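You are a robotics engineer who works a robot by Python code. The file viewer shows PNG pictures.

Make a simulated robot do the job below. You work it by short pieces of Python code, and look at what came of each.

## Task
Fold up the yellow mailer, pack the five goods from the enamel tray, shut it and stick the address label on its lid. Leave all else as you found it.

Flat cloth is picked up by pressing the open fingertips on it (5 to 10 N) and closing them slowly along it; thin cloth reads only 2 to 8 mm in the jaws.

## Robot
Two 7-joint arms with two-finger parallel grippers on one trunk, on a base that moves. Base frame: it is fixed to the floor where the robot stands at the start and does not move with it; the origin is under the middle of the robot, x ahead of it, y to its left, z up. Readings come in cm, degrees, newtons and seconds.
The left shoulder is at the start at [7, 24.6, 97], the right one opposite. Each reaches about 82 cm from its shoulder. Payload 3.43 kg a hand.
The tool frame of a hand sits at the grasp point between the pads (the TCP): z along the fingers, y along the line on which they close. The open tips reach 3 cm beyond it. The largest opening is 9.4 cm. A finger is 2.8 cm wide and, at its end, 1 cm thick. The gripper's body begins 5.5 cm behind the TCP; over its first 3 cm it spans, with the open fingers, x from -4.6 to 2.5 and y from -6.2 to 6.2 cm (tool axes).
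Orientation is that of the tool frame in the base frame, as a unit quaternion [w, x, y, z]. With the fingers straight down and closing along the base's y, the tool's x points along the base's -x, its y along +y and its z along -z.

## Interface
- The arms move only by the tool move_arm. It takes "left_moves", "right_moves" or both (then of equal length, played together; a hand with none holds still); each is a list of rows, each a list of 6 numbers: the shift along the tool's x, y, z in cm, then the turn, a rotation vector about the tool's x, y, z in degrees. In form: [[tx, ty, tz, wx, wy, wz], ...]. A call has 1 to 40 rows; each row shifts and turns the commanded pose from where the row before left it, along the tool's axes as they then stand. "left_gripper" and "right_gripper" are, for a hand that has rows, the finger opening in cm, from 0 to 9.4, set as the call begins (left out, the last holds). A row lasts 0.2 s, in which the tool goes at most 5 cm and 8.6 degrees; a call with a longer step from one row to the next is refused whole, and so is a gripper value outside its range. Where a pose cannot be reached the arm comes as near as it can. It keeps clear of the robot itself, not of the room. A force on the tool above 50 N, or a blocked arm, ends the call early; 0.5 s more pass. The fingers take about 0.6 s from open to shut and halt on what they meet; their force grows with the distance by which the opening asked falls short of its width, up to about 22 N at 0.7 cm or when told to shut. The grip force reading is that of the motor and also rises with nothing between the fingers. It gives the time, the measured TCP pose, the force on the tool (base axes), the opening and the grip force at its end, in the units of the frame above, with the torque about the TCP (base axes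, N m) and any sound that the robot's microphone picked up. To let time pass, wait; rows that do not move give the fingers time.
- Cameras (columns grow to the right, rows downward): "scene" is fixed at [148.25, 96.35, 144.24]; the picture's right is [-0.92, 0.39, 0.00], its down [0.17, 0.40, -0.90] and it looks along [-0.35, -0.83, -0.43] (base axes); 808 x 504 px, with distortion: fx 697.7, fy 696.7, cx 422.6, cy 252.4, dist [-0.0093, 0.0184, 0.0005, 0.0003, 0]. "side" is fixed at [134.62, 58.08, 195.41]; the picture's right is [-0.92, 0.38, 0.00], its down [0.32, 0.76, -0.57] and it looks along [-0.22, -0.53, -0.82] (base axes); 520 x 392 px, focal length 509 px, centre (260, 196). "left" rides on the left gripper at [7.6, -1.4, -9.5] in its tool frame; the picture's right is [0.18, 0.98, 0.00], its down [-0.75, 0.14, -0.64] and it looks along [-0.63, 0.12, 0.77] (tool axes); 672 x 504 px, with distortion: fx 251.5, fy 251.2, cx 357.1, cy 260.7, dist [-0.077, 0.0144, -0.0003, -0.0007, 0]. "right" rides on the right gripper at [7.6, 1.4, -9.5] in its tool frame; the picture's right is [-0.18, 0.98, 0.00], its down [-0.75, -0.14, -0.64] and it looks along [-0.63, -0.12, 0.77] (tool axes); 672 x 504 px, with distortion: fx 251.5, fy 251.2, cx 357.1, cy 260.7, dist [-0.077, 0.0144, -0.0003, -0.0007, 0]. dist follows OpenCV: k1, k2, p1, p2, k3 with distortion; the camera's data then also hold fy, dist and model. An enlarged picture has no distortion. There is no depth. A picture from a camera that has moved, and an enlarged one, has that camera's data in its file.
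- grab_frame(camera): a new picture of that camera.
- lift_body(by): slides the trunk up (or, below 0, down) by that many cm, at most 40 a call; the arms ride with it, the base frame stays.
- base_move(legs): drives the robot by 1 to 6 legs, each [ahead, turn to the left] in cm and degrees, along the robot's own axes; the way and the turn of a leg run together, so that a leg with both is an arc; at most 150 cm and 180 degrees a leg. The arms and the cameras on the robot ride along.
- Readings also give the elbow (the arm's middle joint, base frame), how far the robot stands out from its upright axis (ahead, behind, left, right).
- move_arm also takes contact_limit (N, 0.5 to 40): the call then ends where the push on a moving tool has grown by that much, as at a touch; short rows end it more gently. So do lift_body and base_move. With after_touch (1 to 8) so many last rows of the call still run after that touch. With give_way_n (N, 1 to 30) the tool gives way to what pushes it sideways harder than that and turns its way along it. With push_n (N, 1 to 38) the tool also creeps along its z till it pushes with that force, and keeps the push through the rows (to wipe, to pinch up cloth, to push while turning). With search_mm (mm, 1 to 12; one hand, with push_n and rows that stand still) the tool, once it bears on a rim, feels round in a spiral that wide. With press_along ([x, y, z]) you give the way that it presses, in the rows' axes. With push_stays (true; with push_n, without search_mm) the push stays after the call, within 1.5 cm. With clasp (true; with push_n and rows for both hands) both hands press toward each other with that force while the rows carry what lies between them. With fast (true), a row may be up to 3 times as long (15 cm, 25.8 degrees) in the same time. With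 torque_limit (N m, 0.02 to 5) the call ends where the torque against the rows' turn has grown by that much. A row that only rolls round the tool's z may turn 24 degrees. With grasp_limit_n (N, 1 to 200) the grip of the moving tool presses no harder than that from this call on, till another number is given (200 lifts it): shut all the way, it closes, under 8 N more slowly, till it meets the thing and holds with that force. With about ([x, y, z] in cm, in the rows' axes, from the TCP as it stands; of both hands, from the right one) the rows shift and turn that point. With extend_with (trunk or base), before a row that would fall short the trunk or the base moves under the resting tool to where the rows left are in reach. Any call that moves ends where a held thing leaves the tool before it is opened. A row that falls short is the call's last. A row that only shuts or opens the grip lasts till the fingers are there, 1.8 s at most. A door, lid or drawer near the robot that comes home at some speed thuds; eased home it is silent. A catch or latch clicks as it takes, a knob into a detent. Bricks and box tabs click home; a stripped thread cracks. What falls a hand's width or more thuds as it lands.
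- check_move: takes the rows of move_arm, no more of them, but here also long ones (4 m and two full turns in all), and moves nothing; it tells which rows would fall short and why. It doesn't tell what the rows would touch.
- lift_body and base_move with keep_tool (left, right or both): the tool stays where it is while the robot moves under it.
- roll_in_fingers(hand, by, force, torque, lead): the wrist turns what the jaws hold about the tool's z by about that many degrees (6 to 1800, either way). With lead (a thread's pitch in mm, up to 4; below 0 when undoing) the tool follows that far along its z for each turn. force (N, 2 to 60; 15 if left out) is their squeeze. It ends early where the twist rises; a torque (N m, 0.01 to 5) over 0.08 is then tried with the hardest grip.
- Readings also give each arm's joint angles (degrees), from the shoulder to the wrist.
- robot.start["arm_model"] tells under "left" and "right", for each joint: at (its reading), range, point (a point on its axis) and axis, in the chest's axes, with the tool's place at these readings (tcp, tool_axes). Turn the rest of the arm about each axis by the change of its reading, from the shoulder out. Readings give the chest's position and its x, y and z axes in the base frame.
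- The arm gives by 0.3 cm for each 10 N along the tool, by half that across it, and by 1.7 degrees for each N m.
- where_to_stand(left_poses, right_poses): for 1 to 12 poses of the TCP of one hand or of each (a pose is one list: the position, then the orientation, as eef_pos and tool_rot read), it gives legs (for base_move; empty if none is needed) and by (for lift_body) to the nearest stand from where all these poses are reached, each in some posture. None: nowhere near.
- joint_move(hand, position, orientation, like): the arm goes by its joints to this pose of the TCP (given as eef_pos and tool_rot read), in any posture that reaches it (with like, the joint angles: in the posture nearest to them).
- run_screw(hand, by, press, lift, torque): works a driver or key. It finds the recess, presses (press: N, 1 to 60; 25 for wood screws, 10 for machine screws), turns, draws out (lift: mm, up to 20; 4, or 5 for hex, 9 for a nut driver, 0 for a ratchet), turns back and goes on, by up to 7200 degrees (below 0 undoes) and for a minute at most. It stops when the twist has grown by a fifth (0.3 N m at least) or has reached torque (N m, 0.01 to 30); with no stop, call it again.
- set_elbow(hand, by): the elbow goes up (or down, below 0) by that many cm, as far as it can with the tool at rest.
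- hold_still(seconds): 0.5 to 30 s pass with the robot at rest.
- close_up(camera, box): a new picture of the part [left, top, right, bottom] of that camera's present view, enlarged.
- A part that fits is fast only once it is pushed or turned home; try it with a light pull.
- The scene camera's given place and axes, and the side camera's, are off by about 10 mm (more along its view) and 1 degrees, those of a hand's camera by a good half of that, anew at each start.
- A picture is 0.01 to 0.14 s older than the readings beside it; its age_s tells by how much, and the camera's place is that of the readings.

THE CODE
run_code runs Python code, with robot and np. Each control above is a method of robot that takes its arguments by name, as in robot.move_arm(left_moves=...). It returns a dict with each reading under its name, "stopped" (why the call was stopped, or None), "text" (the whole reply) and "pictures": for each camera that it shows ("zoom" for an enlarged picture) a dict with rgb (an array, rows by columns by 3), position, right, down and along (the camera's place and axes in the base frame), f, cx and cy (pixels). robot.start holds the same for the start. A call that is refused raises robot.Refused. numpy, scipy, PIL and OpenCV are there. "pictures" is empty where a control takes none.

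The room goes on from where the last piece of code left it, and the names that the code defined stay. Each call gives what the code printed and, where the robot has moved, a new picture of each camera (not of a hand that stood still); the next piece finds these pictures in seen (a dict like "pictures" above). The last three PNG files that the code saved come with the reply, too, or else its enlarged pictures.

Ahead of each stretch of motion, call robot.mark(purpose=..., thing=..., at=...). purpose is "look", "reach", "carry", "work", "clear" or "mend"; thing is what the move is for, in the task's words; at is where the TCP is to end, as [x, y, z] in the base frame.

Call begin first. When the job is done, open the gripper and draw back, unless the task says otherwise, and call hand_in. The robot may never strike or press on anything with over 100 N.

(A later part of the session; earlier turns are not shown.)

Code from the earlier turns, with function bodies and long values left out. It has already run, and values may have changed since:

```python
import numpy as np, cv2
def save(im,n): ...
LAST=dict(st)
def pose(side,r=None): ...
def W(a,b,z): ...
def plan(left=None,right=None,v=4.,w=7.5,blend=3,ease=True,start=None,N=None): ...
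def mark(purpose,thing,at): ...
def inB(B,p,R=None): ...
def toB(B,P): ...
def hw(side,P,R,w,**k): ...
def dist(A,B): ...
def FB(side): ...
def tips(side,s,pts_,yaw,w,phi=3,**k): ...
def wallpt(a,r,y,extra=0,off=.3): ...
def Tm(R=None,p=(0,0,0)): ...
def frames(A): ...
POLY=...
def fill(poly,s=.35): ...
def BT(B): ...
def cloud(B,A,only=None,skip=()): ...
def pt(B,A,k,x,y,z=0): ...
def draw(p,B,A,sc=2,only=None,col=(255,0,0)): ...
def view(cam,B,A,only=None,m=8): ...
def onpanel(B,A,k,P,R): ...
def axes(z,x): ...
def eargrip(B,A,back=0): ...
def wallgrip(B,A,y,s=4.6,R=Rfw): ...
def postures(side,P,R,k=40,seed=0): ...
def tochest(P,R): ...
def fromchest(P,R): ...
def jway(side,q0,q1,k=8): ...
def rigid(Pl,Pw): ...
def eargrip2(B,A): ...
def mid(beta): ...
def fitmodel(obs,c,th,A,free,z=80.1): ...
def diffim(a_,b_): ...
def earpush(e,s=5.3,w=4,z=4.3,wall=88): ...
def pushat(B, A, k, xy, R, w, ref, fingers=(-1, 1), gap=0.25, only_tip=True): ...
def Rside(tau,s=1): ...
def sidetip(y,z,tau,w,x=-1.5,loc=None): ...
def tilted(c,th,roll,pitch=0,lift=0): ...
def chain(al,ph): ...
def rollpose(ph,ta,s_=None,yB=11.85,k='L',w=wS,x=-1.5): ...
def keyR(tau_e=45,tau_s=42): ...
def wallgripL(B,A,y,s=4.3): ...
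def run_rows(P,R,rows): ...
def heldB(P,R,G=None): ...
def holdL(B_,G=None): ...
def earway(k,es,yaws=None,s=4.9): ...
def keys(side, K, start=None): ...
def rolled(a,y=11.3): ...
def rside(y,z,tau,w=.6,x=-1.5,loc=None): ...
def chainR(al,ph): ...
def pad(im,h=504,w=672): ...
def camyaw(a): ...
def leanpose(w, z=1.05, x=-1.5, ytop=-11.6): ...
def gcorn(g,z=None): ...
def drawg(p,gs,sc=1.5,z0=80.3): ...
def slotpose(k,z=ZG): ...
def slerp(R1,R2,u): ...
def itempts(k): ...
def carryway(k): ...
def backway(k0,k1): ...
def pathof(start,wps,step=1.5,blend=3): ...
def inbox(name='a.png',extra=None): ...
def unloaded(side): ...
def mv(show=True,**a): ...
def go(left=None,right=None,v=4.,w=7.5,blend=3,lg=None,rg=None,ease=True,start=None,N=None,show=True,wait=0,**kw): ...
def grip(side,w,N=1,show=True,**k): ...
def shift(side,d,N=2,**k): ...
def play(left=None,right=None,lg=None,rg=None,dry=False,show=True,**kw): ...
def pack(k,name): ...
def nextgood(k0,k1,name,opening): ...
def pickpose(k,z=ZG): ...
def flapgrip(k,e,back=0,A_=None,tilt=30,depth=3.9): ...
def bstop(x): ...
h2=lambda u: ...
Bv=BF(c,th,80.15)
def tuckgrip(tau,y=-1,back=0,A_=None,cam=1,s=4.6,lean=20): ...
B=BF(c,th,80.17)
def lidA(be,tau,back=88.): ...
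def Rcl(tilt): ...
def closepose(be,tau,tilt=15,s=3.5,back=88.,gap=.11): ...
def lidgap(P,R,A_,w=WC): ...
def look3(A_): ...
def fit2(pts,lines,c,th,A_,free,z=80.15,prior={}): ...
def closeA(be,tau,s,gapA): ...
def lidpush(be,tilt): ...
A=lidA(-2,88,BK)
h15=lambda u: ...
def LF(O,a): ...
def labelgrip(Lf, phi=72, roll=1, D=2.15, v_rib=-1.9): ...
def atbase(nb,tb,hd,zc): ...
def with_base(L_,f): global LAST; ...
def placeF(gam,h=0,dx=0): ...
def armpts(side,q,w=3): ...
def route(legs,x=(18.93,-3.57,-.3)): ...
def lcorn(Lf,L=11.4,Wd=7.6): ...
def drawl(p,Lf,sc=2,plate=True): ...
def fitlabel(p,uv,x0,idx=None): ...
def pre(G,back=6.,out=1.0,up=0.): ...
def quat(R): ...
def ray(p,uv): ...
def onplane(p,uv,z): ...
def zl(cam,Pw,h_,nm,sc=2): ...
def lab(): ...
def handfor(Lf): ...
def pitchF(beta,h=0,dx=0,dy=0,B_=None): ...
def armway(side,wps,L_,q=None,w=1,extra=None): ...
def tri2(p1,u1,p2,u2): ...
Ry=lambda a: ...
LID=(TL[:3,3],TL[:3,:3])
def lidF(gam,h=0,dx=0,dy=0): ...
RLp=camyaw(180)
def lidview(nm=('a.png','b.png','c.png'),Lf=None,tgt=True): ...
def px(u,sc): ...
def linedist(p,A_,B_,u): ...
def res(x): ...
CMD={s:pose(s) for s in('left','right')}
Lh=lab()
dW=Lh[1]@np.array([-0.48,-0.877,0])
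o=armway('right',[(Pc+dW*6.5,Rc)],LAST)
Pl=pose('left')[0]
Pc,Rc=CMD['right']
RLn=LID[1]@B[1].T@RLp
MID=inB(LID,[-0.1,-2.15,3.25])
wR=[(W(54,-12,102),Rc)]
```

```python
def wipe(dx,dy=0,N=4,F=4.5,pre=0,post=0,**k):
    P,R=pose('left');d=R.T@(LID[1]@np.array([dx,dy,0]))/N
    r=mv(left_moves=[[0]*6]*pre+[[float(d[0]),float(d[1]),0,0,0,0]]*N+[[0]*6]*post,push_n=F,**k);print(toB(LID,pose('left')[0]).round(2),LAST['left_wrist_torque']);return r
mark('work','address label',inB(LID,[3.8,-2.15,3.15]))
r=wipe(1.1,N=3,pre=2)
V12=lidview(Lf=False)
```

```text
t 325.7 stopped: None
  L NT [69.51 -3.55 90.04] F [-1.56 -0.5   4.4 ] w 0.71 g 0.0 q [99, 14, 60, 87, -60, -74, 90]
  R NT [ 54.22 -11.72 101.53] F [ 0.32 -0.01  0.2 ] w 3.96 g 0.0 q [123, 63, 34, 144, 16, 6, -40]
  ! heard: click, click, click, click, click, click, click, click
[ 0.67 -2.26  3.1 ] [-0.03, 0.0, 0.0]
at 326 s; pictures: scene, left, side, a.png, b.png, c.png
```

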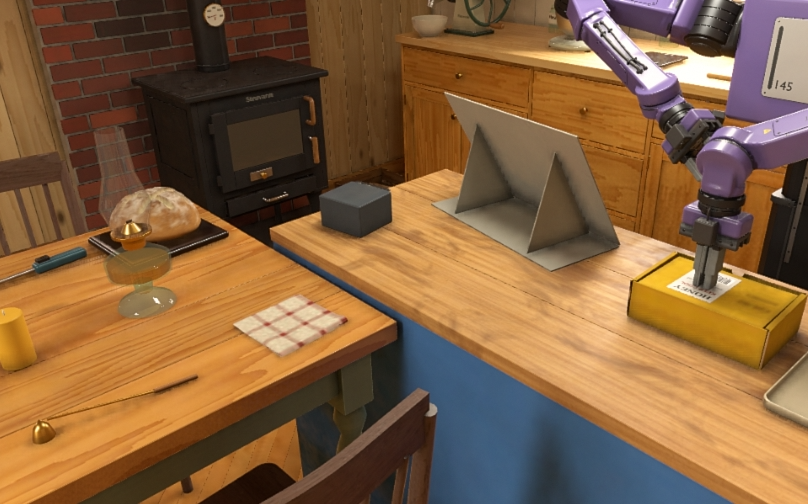

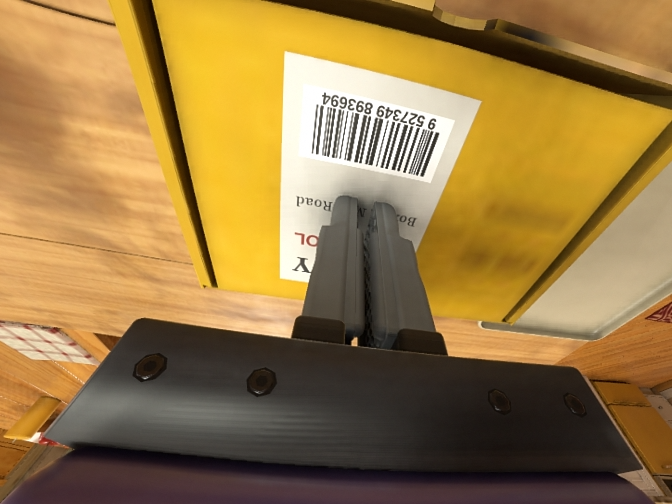

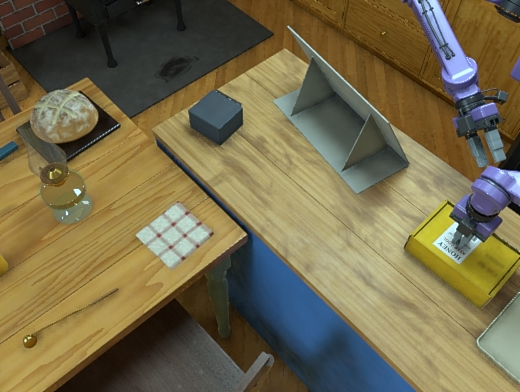

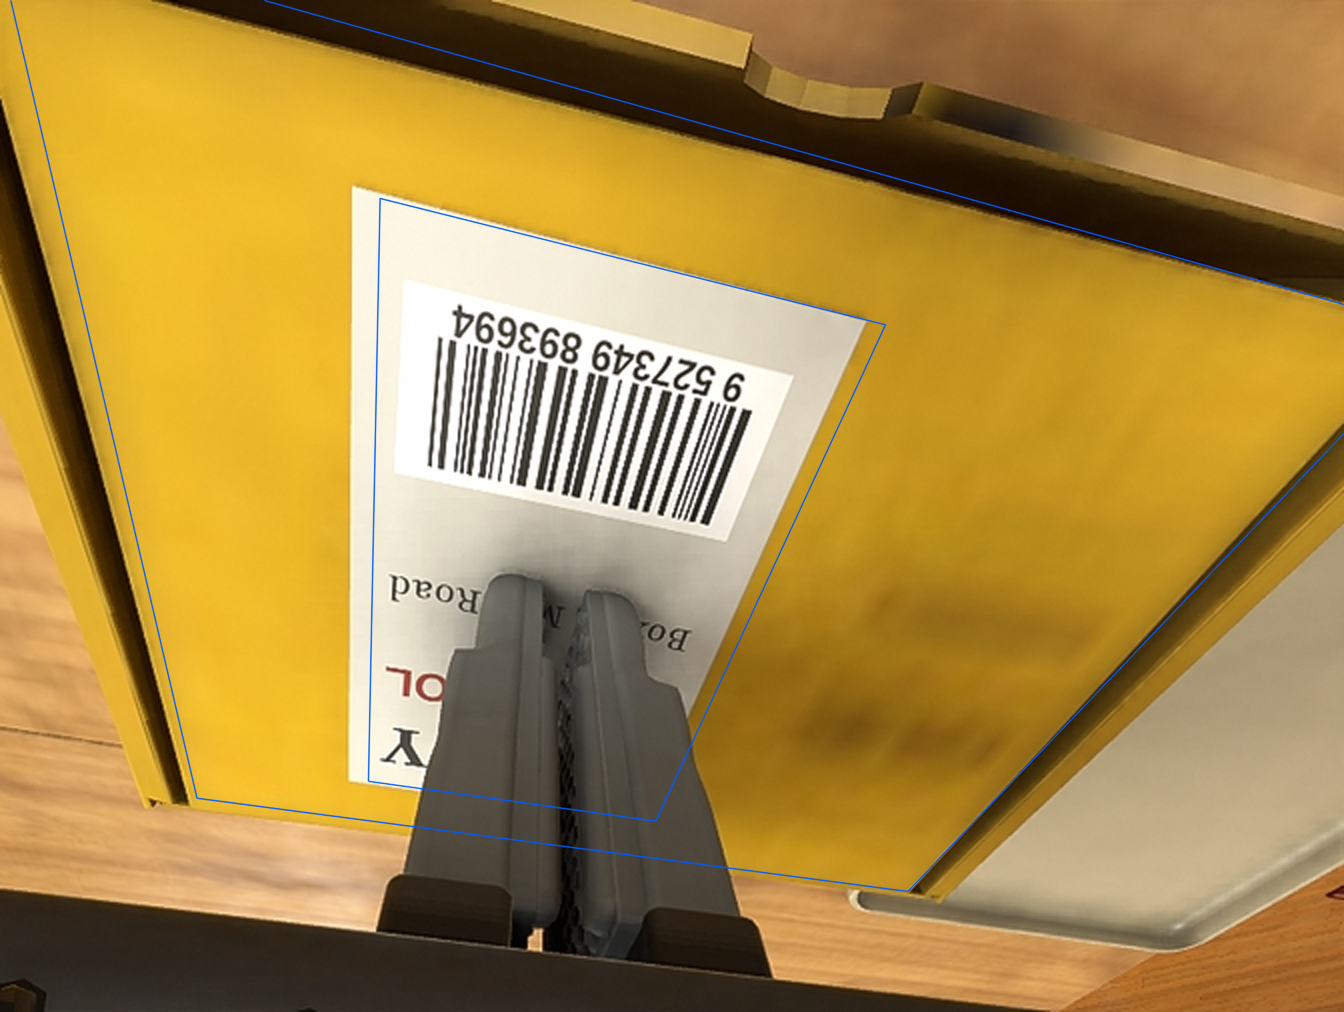

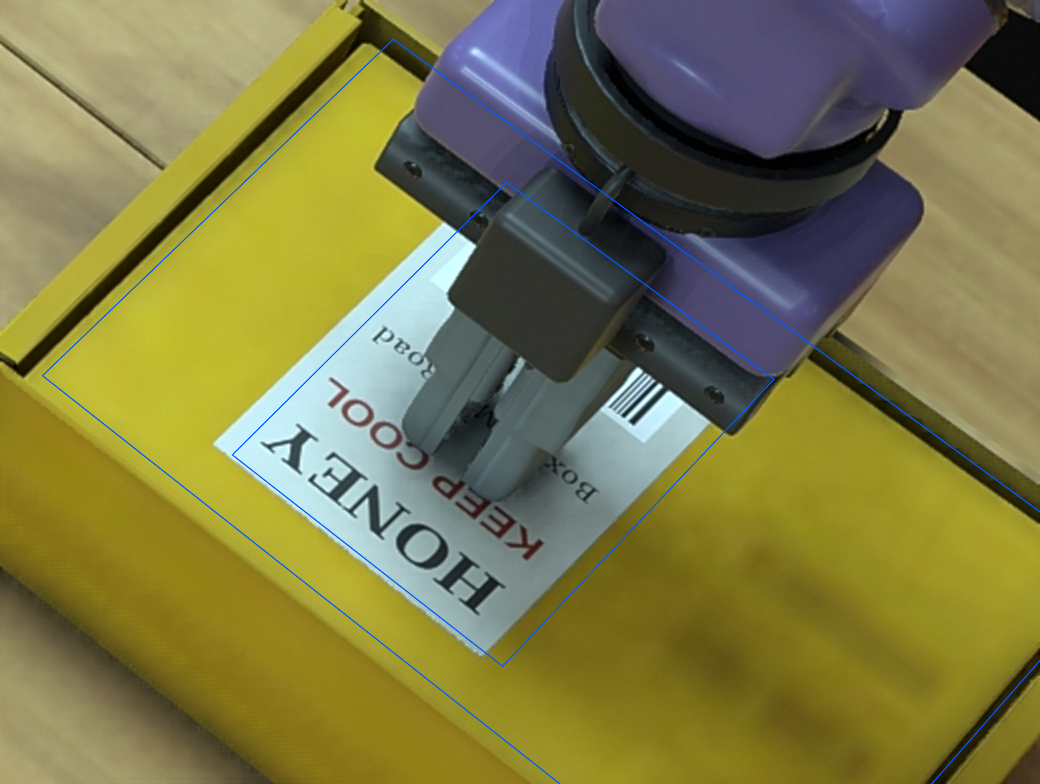

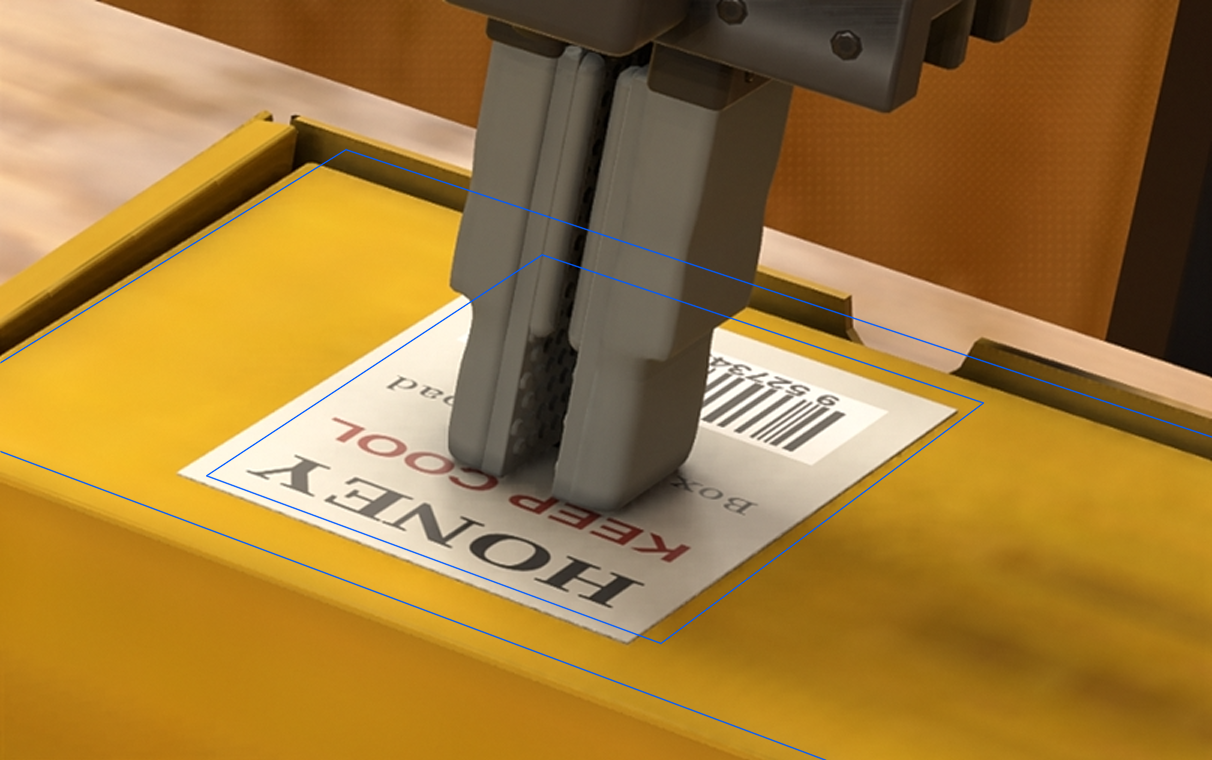

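```python
zA=view('scene',Bv,A,m=6);save(cv2.resize(zA['rgb'],None,fx=2,fy=2,interpolation=cv2.INTER_CUBIC),'a.png')
zB=view('side',Bv,A,m=6);save(cv2.resize(zB['rgb'],None,fx=2.5,fy=2.5,interpolation=cv2.INTER_CUBIC),'b.png')
zC=view('right',Bv,A,m=6);save(cv2.resize(zC['rgb'],None,fx=2,fy=2,interpolation=cv2.INTER_CUBIC),'c.png')
print(LAST['text'][-700:])
print({k:np.array(v).round(2).tolist() for k,v in POLY.items()})
```

```text
.73]
right_eef_pos: [54.96, 7.53, 101.53]
right_tool_rot: [0.05, -0.083, 0.86, 0.501]
right_ft_force: [0.3, 0.1, 0.2]
right_wrist_torque: [0.01, -0.01, -0.01]
right_gripper_width: 3.96
right_grasp_force: 0.0
right_joint angles: [123.2, 62.7, 33.8, 143.8, 16.1, 6.1, -40.5]
right_elbow: [54.83, -38.3, 126.57]
left joints allow a turn about the tool's z of: [270.0, -120.0]
trunk travel left (down, up): [-78.5, 5.5]
robot x, y, heading: [19.67, 2.28, 18.4]
stands out: [55.3, 27.2, 36.8, 56.9]
chest position: [19.39, 2.03, 120.58]
chest axes: [[0.9502, 0.3116, 0.0009], [-0.3116, 0.9502, 0.0001], [-0.0009, -0.0004, 1.0]]
heard: click, click, click, click, click, click, click, click
stops so far: 1
{'base': [[-7.4, -11.3], [7.4, -11.3], [7.4, 11.3], [-7.4, 11.3]], 'front': [[0.0, -11.0], [-6.85, -11.0], [-6.85, 11.0], [0.0, 11.0]], 'back': [[0, -11], [7, -11], [7, 11], [0, 11]], 'lid': [[0.0, -10.3], [14.55, -10.3], [14.55, 10.3], [0.0, 10.3]], 'tuck': [[0.0, -9.75], [4.6, -9.75], [5.8, -9.2], [6.3, -8.0], [6.3, 8.0], [5.8, 9.2], [4.6, 9.75], [0.0, 9.75]], 'eFL': [[-0.35, 0.0], [-0.35, 6.8], [-0.65, 7.05], [-5.1, 7.05], [-6.45, 4.6], [-6.7, 0.0]], 'eBL': [[0.35, 0.0], [0.35, 6.8], [0.65, 7.05], [5.1, 7.05], [6.45, 4.6], [6.7, 0.0]], 'sL': [[-7.55, 0.0], [-7.55, 7.05], [7.55, 7.05], [7.55, 0.0]], 's1L': [[-7.2, 0.0], [-7.2, 0.65], [7.2, 0.65], [7.2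, 0.0]], 's2L': [[-7.2, 0.0], [-6.88, 6.7], [-5.4, 6.7], [-5.3, 7.0], [-2.6, 7.0], [-2.5, 6.7], [2.5, 6.7], [2.6, 7.0], [5.3, 7.0], [5.4, 6.7], [6.88, 6.7], [7.2, 0.0]], 'dL': [[0.25, 0.0], [0.5, 1.1], [1.6, 2.9], [3.7, 4.6], [6.4, 6.0], [11.8, 6.0], [13.9, 0.0]], 'eFR': [[-0.35, 0.0], [-0.35, -6.8], [-0.65, -7.05], [-5.1, -7.05], [-6.45, -4.6], [-6.7, 0.0]], 'eBR': [[0.35, 0.0], [0.35, -6.8], [0.65, -7.05], [5.1, -7.05], [6.45, -4.6], [6.7, 0.0]], 'sR': [[-7.55, 0.0], [-7.55, -7.05], [7.55, -7.05], [7.55, 0.0]], 's1R': [[-7.2, 0.0], [-7.2, -0.65], [7.2, -0.65], [7.2, 0.0]], 's2R': [[-7.2, 0.0], [-6.88, -6.7], [-5.4, -6.7], [-5.3, -7.0], [-2.6, -7.0], [-2.5, -6.7], [2.5, -6.7], [2.6, -7.0], [5.3, -7.0], [5.4, -6.7], [6.88, -6.7], [7.2, 0.0]], 'dR': [[0.25, 0.0], [0.5, -1.1], [1.6, -2.9], [3.7, -4.6], [6.4, -6.0], [11.8, -6.0], [13.9, 0.0]]}
at 326 s; pictures: a.png, b.png, c.png
```

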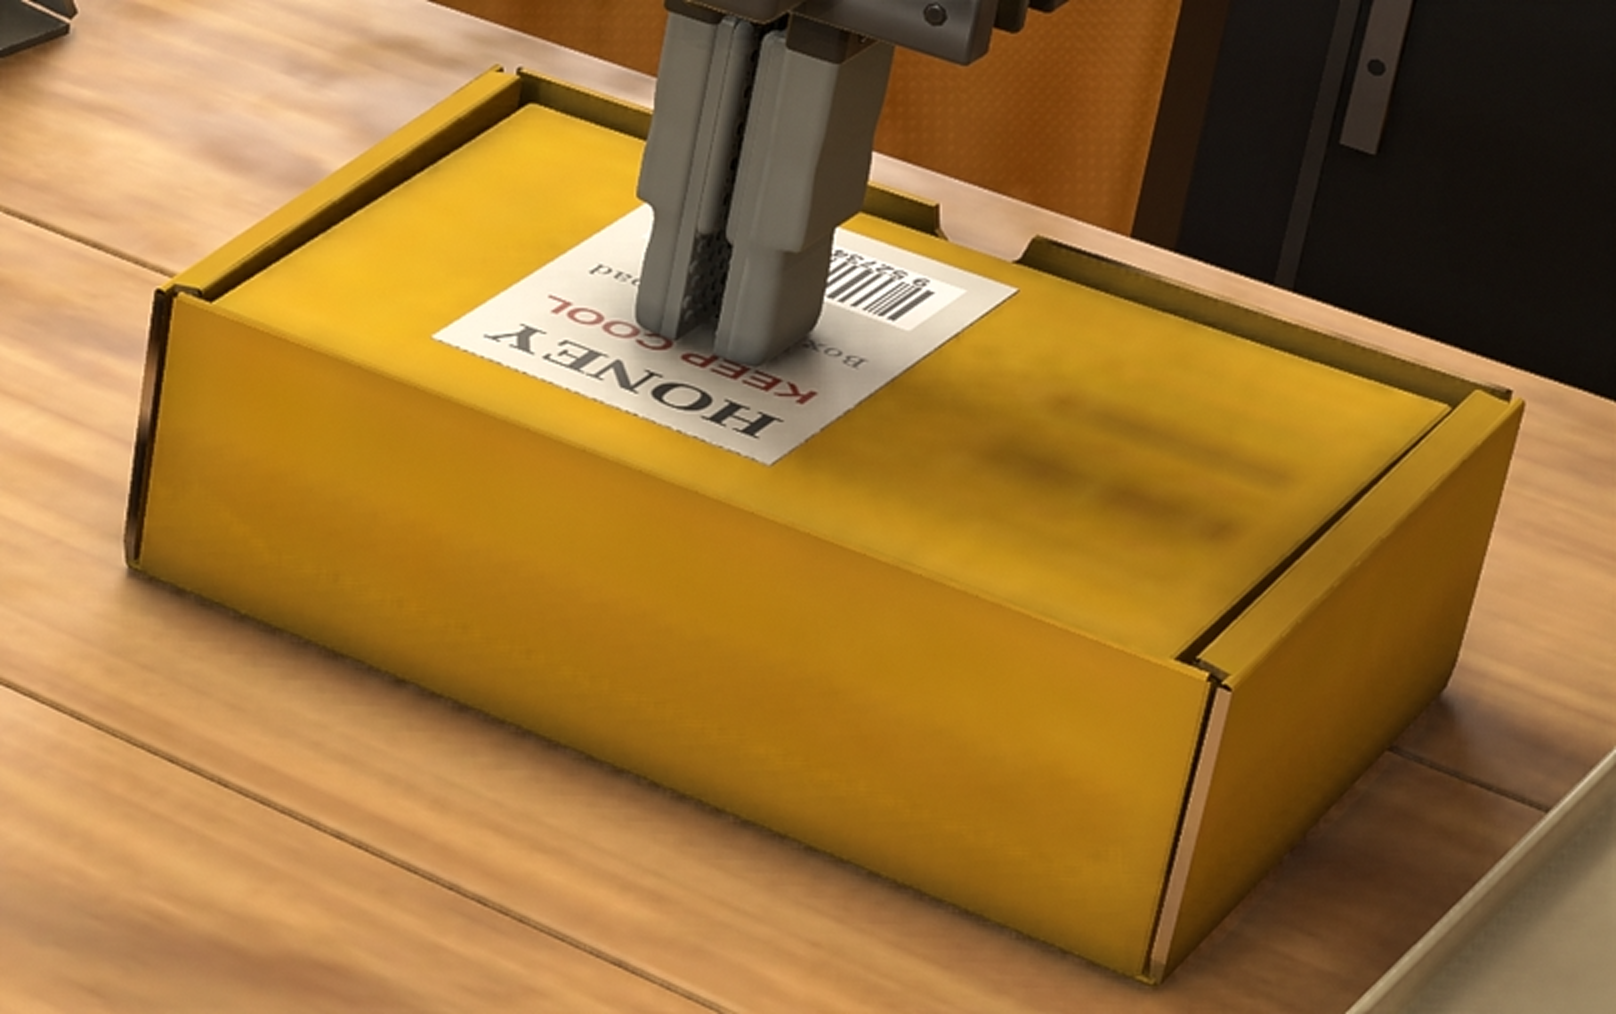

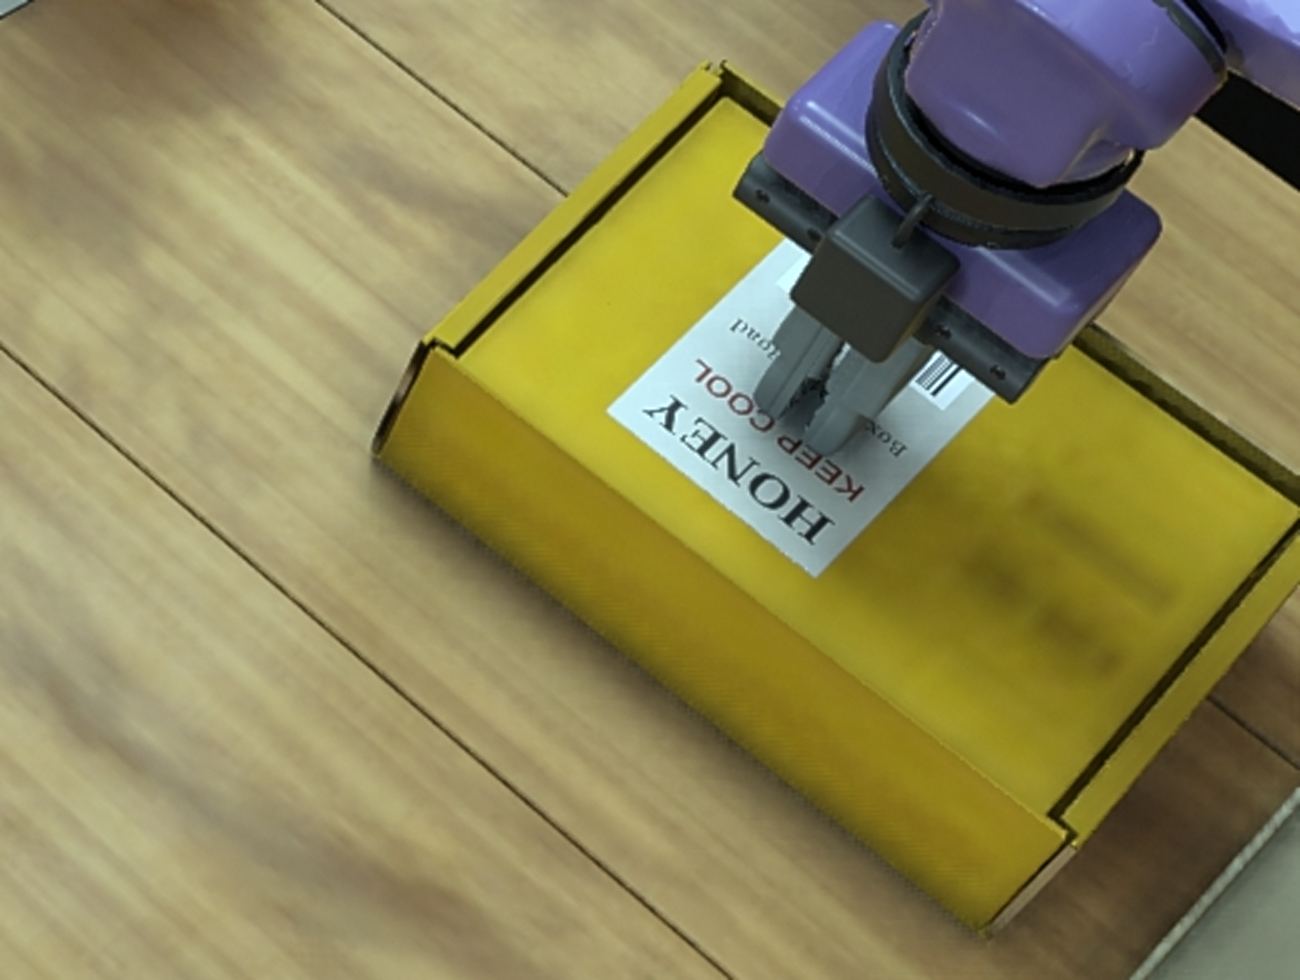

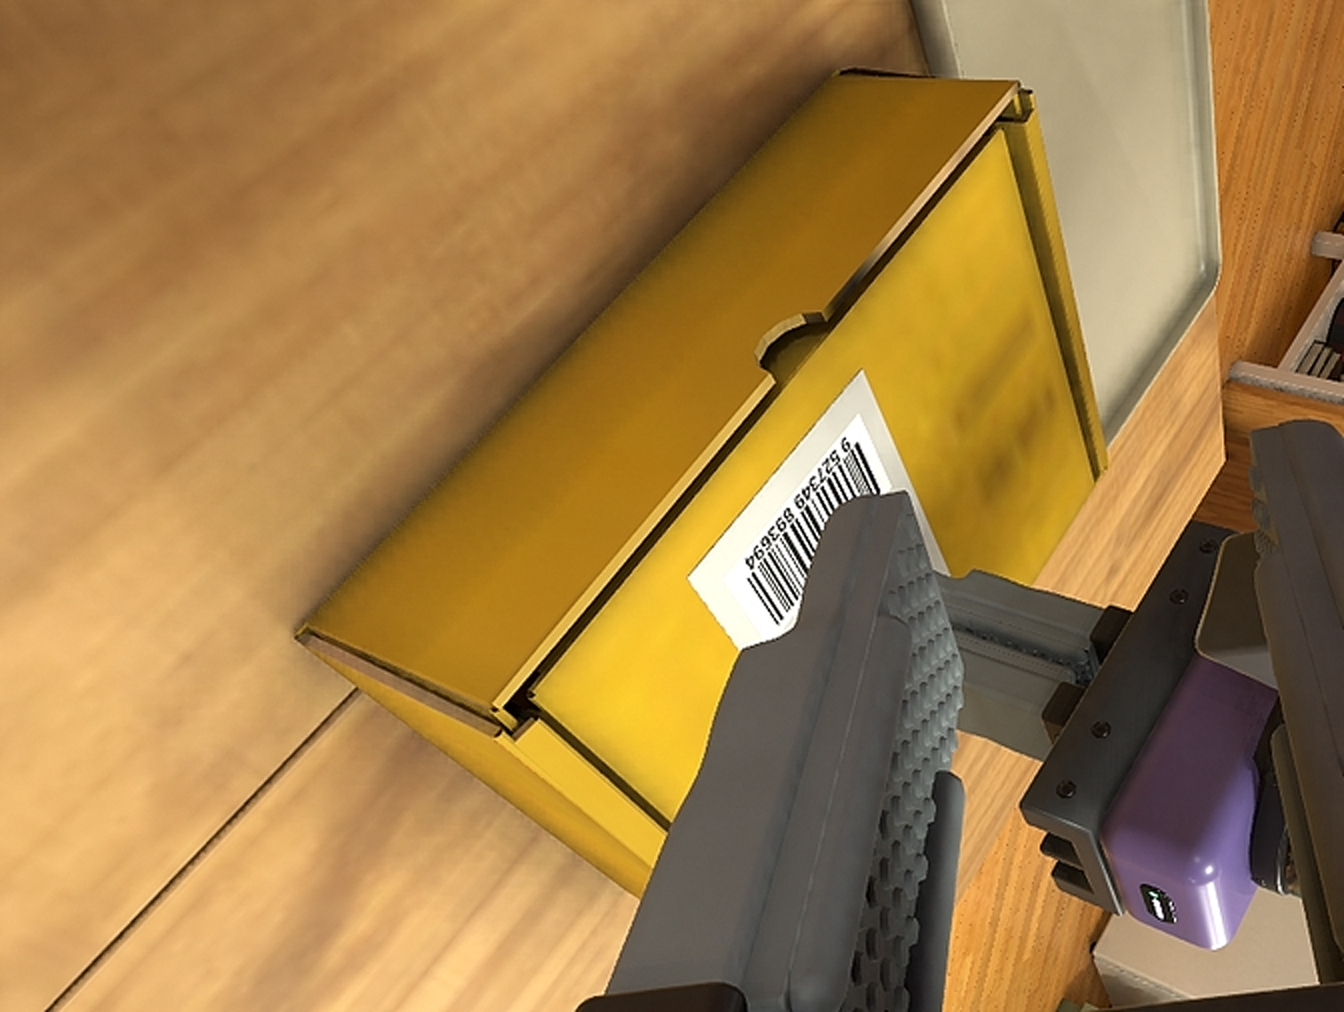

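```python
def dab(x,lg=None,F=8):
    Pl,Rl=pose('left');CMD['left']=(Pl,Rl);T=inB(LID,[x,-2.25,3.28]);mark('work','address label',T)
    r=go(left=[(Pl+[0,0,1.5],RLn),(T+[0,0,1.4],RLn),(T,RLn)],v=1.3,blend=.9,lg=lg)
    r=mv(left_moves=[[0]*6]*6,push_n=F);print(toB(LID,pose('left')[0]).round(2),LAST['left_wrist_torque'])
Pl,Rl=pose('left');CMD['left']=(Pl,Rl)
dab(3.9,lg=4.2)
V13=lidview(Lf=False,tgt=False)
```

```text
t 327.5 stopped: None
  L NT [72.91 -3.3  90.19] F [0.88 0.96 1.4 ] w 4.22 g 0.4 q [96, 12, 61, 78, -57, -76, 85]
  R NT [ 54.27 -11.73 101.39] F [-0.15  0.48  0.7 ] w 3.96 g 0.0 q [122, 63, 35, 144, 15, 6, -41]
t 328.8 stopped: None
  L NT [72.9  -3.31 90.16] F [0.26 1.29 7.9 ] w 4.22 g 0.6 q [96, 12, 61, 77, -57, -76, 85]
  R NT [ 54.3  -11.66 101.61] F [ 0.19 -0.07 -0.7 ] w 3.96 g 0.0 q [122, 63, 35, 144, 15, 6, -41]
  ! left_mean force: [-0.44, 0.86, 5.95]
  ! right_mean force: [-0.24, -0.09, 0.05]
[ 4.07 -2.06  3.14] [0.05, -0.01, -0.02]
at 329 s; pictures: scene, left, side, a.png, b.png, c.png
```

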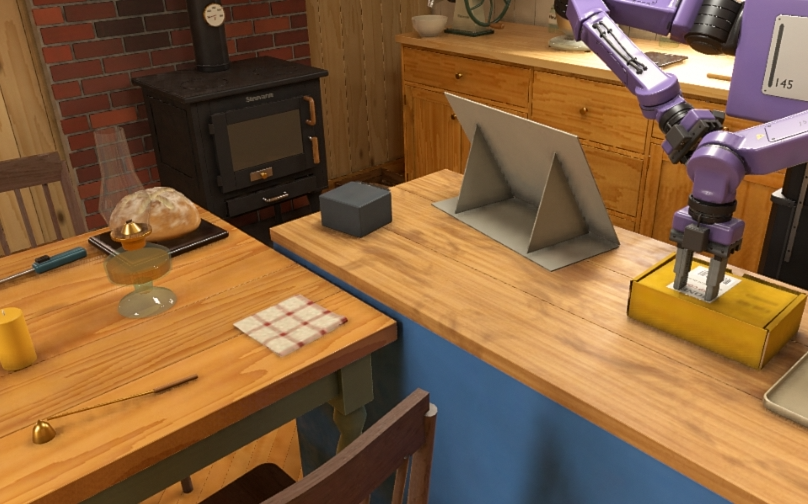

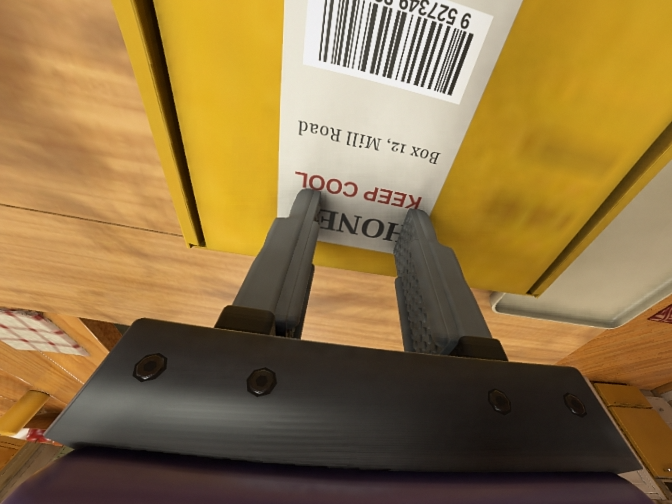

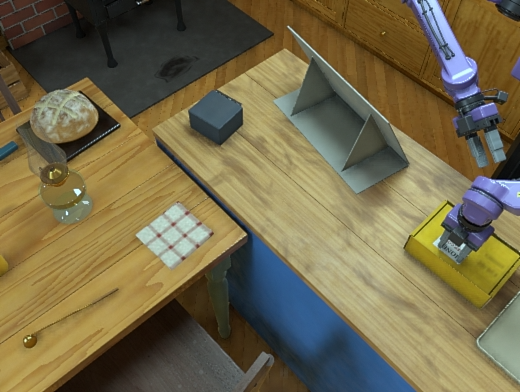

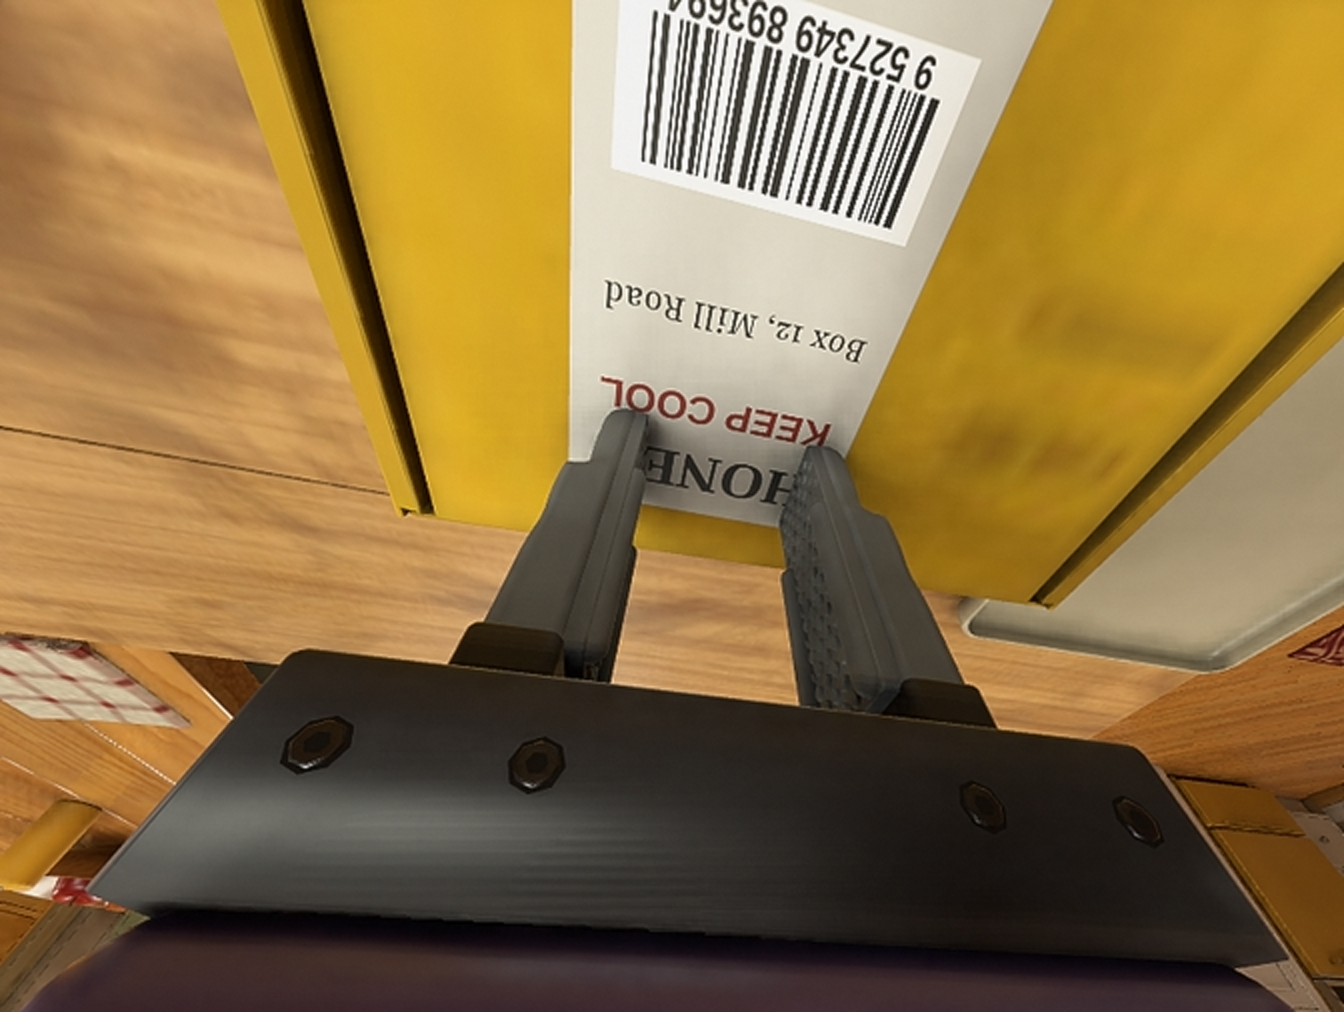

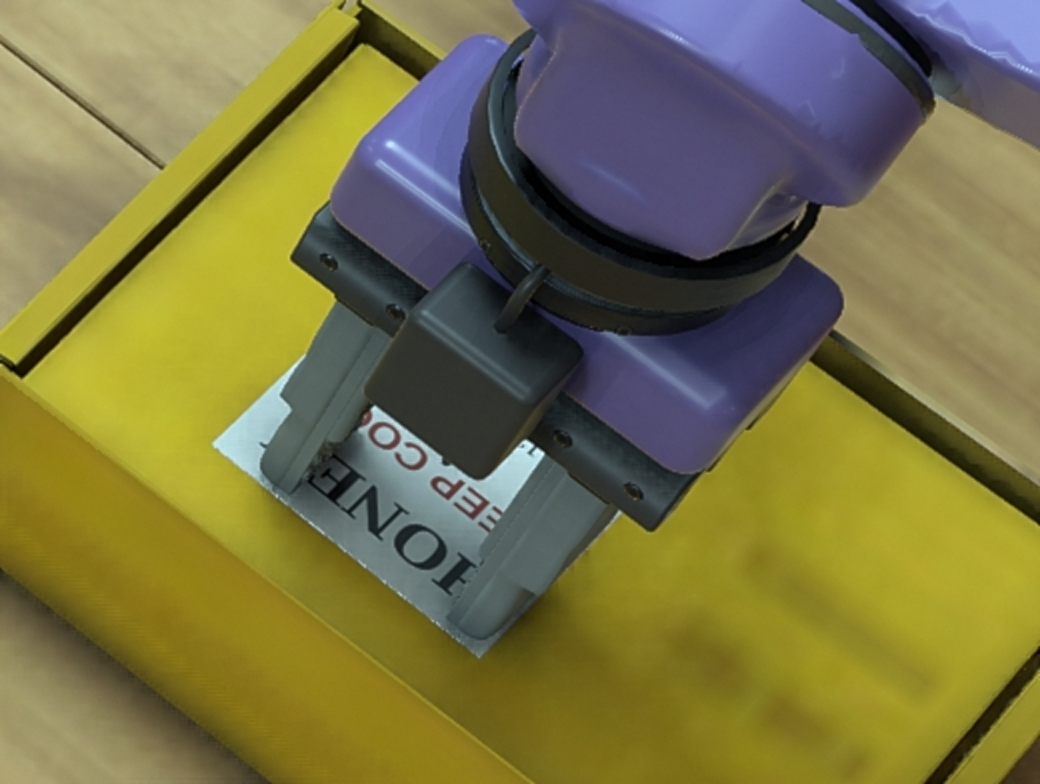

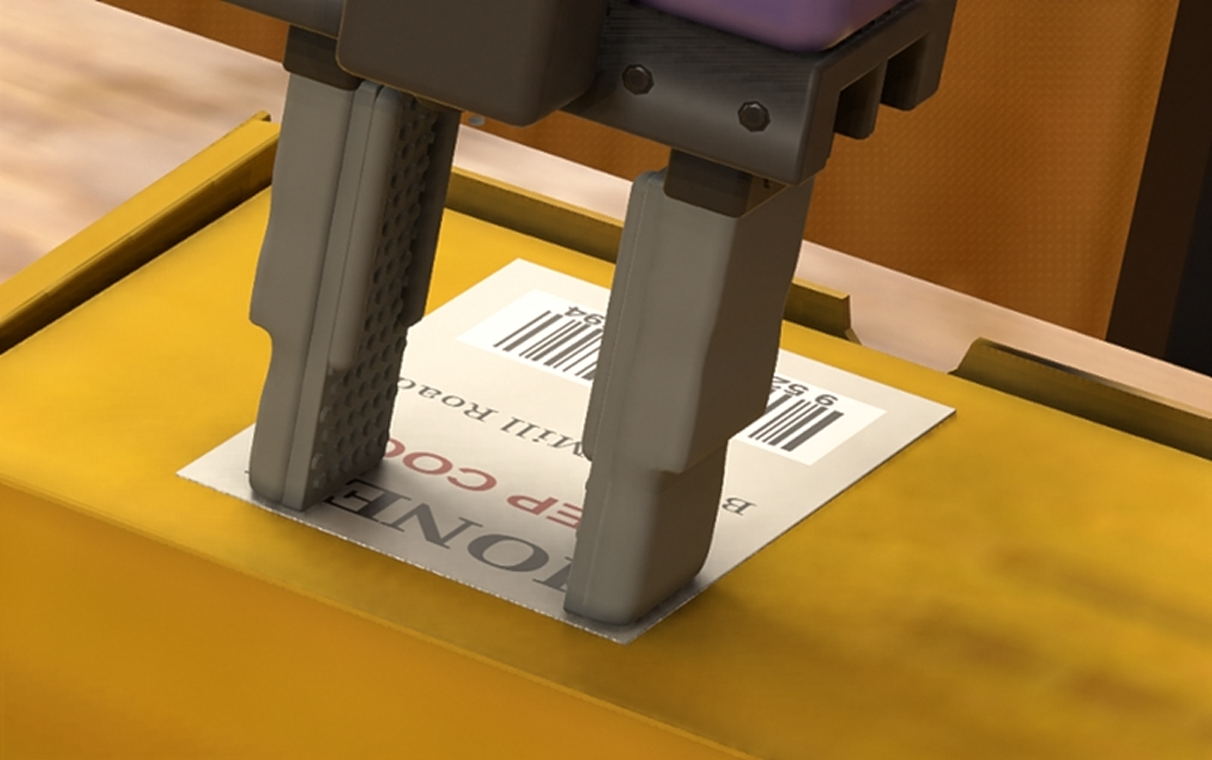

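```python
Pl,Rl=pose('left');CMD['left']=(Pl,Rl);CMD['right']=pose('right');Rr=CMD['right'][1]
T=inB(LID,[-3.75,-2.35,3.3])
wR=[(W(57.5,-15,108),Rr)];wL=[(Pl+[0,0,1.6],RLn),(T+[0,0,1.5],RLn),(T,RLn)]
print('stand',[round(k[2],1) for k in armway('right',wR,LAST,w=4)],'hands',dist(hw('left',T+[0,0,1.5],RLn,4.2),hw('right',*wR[0],4)),dist(hw('left',T+[0,0,1.5],RLn,4.2),hw('right',*CMD['right'],4)))
c_=robot.check_move(**plan(wL,wR,v=1.6,blend=.9,start=CMD));print(c_['text'])
if 'every row is in reach' in c_['text']:
    mark('work','address label',T)
    r=go(left=wL,right=wR,v=1.6,blend=.9)
    r=mv(left_moves=[[0]*6]*6,push_n=8);print(toB(LID,pose('left')[0]).round(2),LAST['left_wrist_torque'])
    V14=lidview(Lf=False,tgt=False)
```

```text
stand [12.5, 12.5, 12.8, 12.5] hands 4.310386484975021 0.7423530053125258
every row is in reach
t 330.8 stopped: None
  L NT [65.05 -3.71 89.76] F [0.67 0.08 1.9 ] w 4.18 g 0.1 q [101, 16, 58, 97, -64, -70, 98]
  R NT [ 57.49 -15.   107.91] F [-0.26 -0.12  0.4 ] w 3.96 g 0.1 q [153, 56, 16, 141, 26, -11, -29]
t 332.2 stopped: None
  L NT [65.04 -3.72 89.74] F [-0.4   1.53  5.5 ] w 4.18 g 0.1 q [101, 16, 58, 97, -64, -70, 98]
  R NT [ 57.58 -15.08 107.78] F [ 0.41 -0.04  0.9 ] w 3.96 g 0.1 q [153, 56, 16, 141, 26, -11, -29]
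  ! left_mean force: [-0.79, 0.92, 6.6]
  ! right_mean force: [0.19, -0.08, 0.0]
[-3.81 -2.4   2.92] [0.09, -0.03, 0.04]
at 332 s; pictures: scene, right, left, side, a.png, b.png, c.png
```

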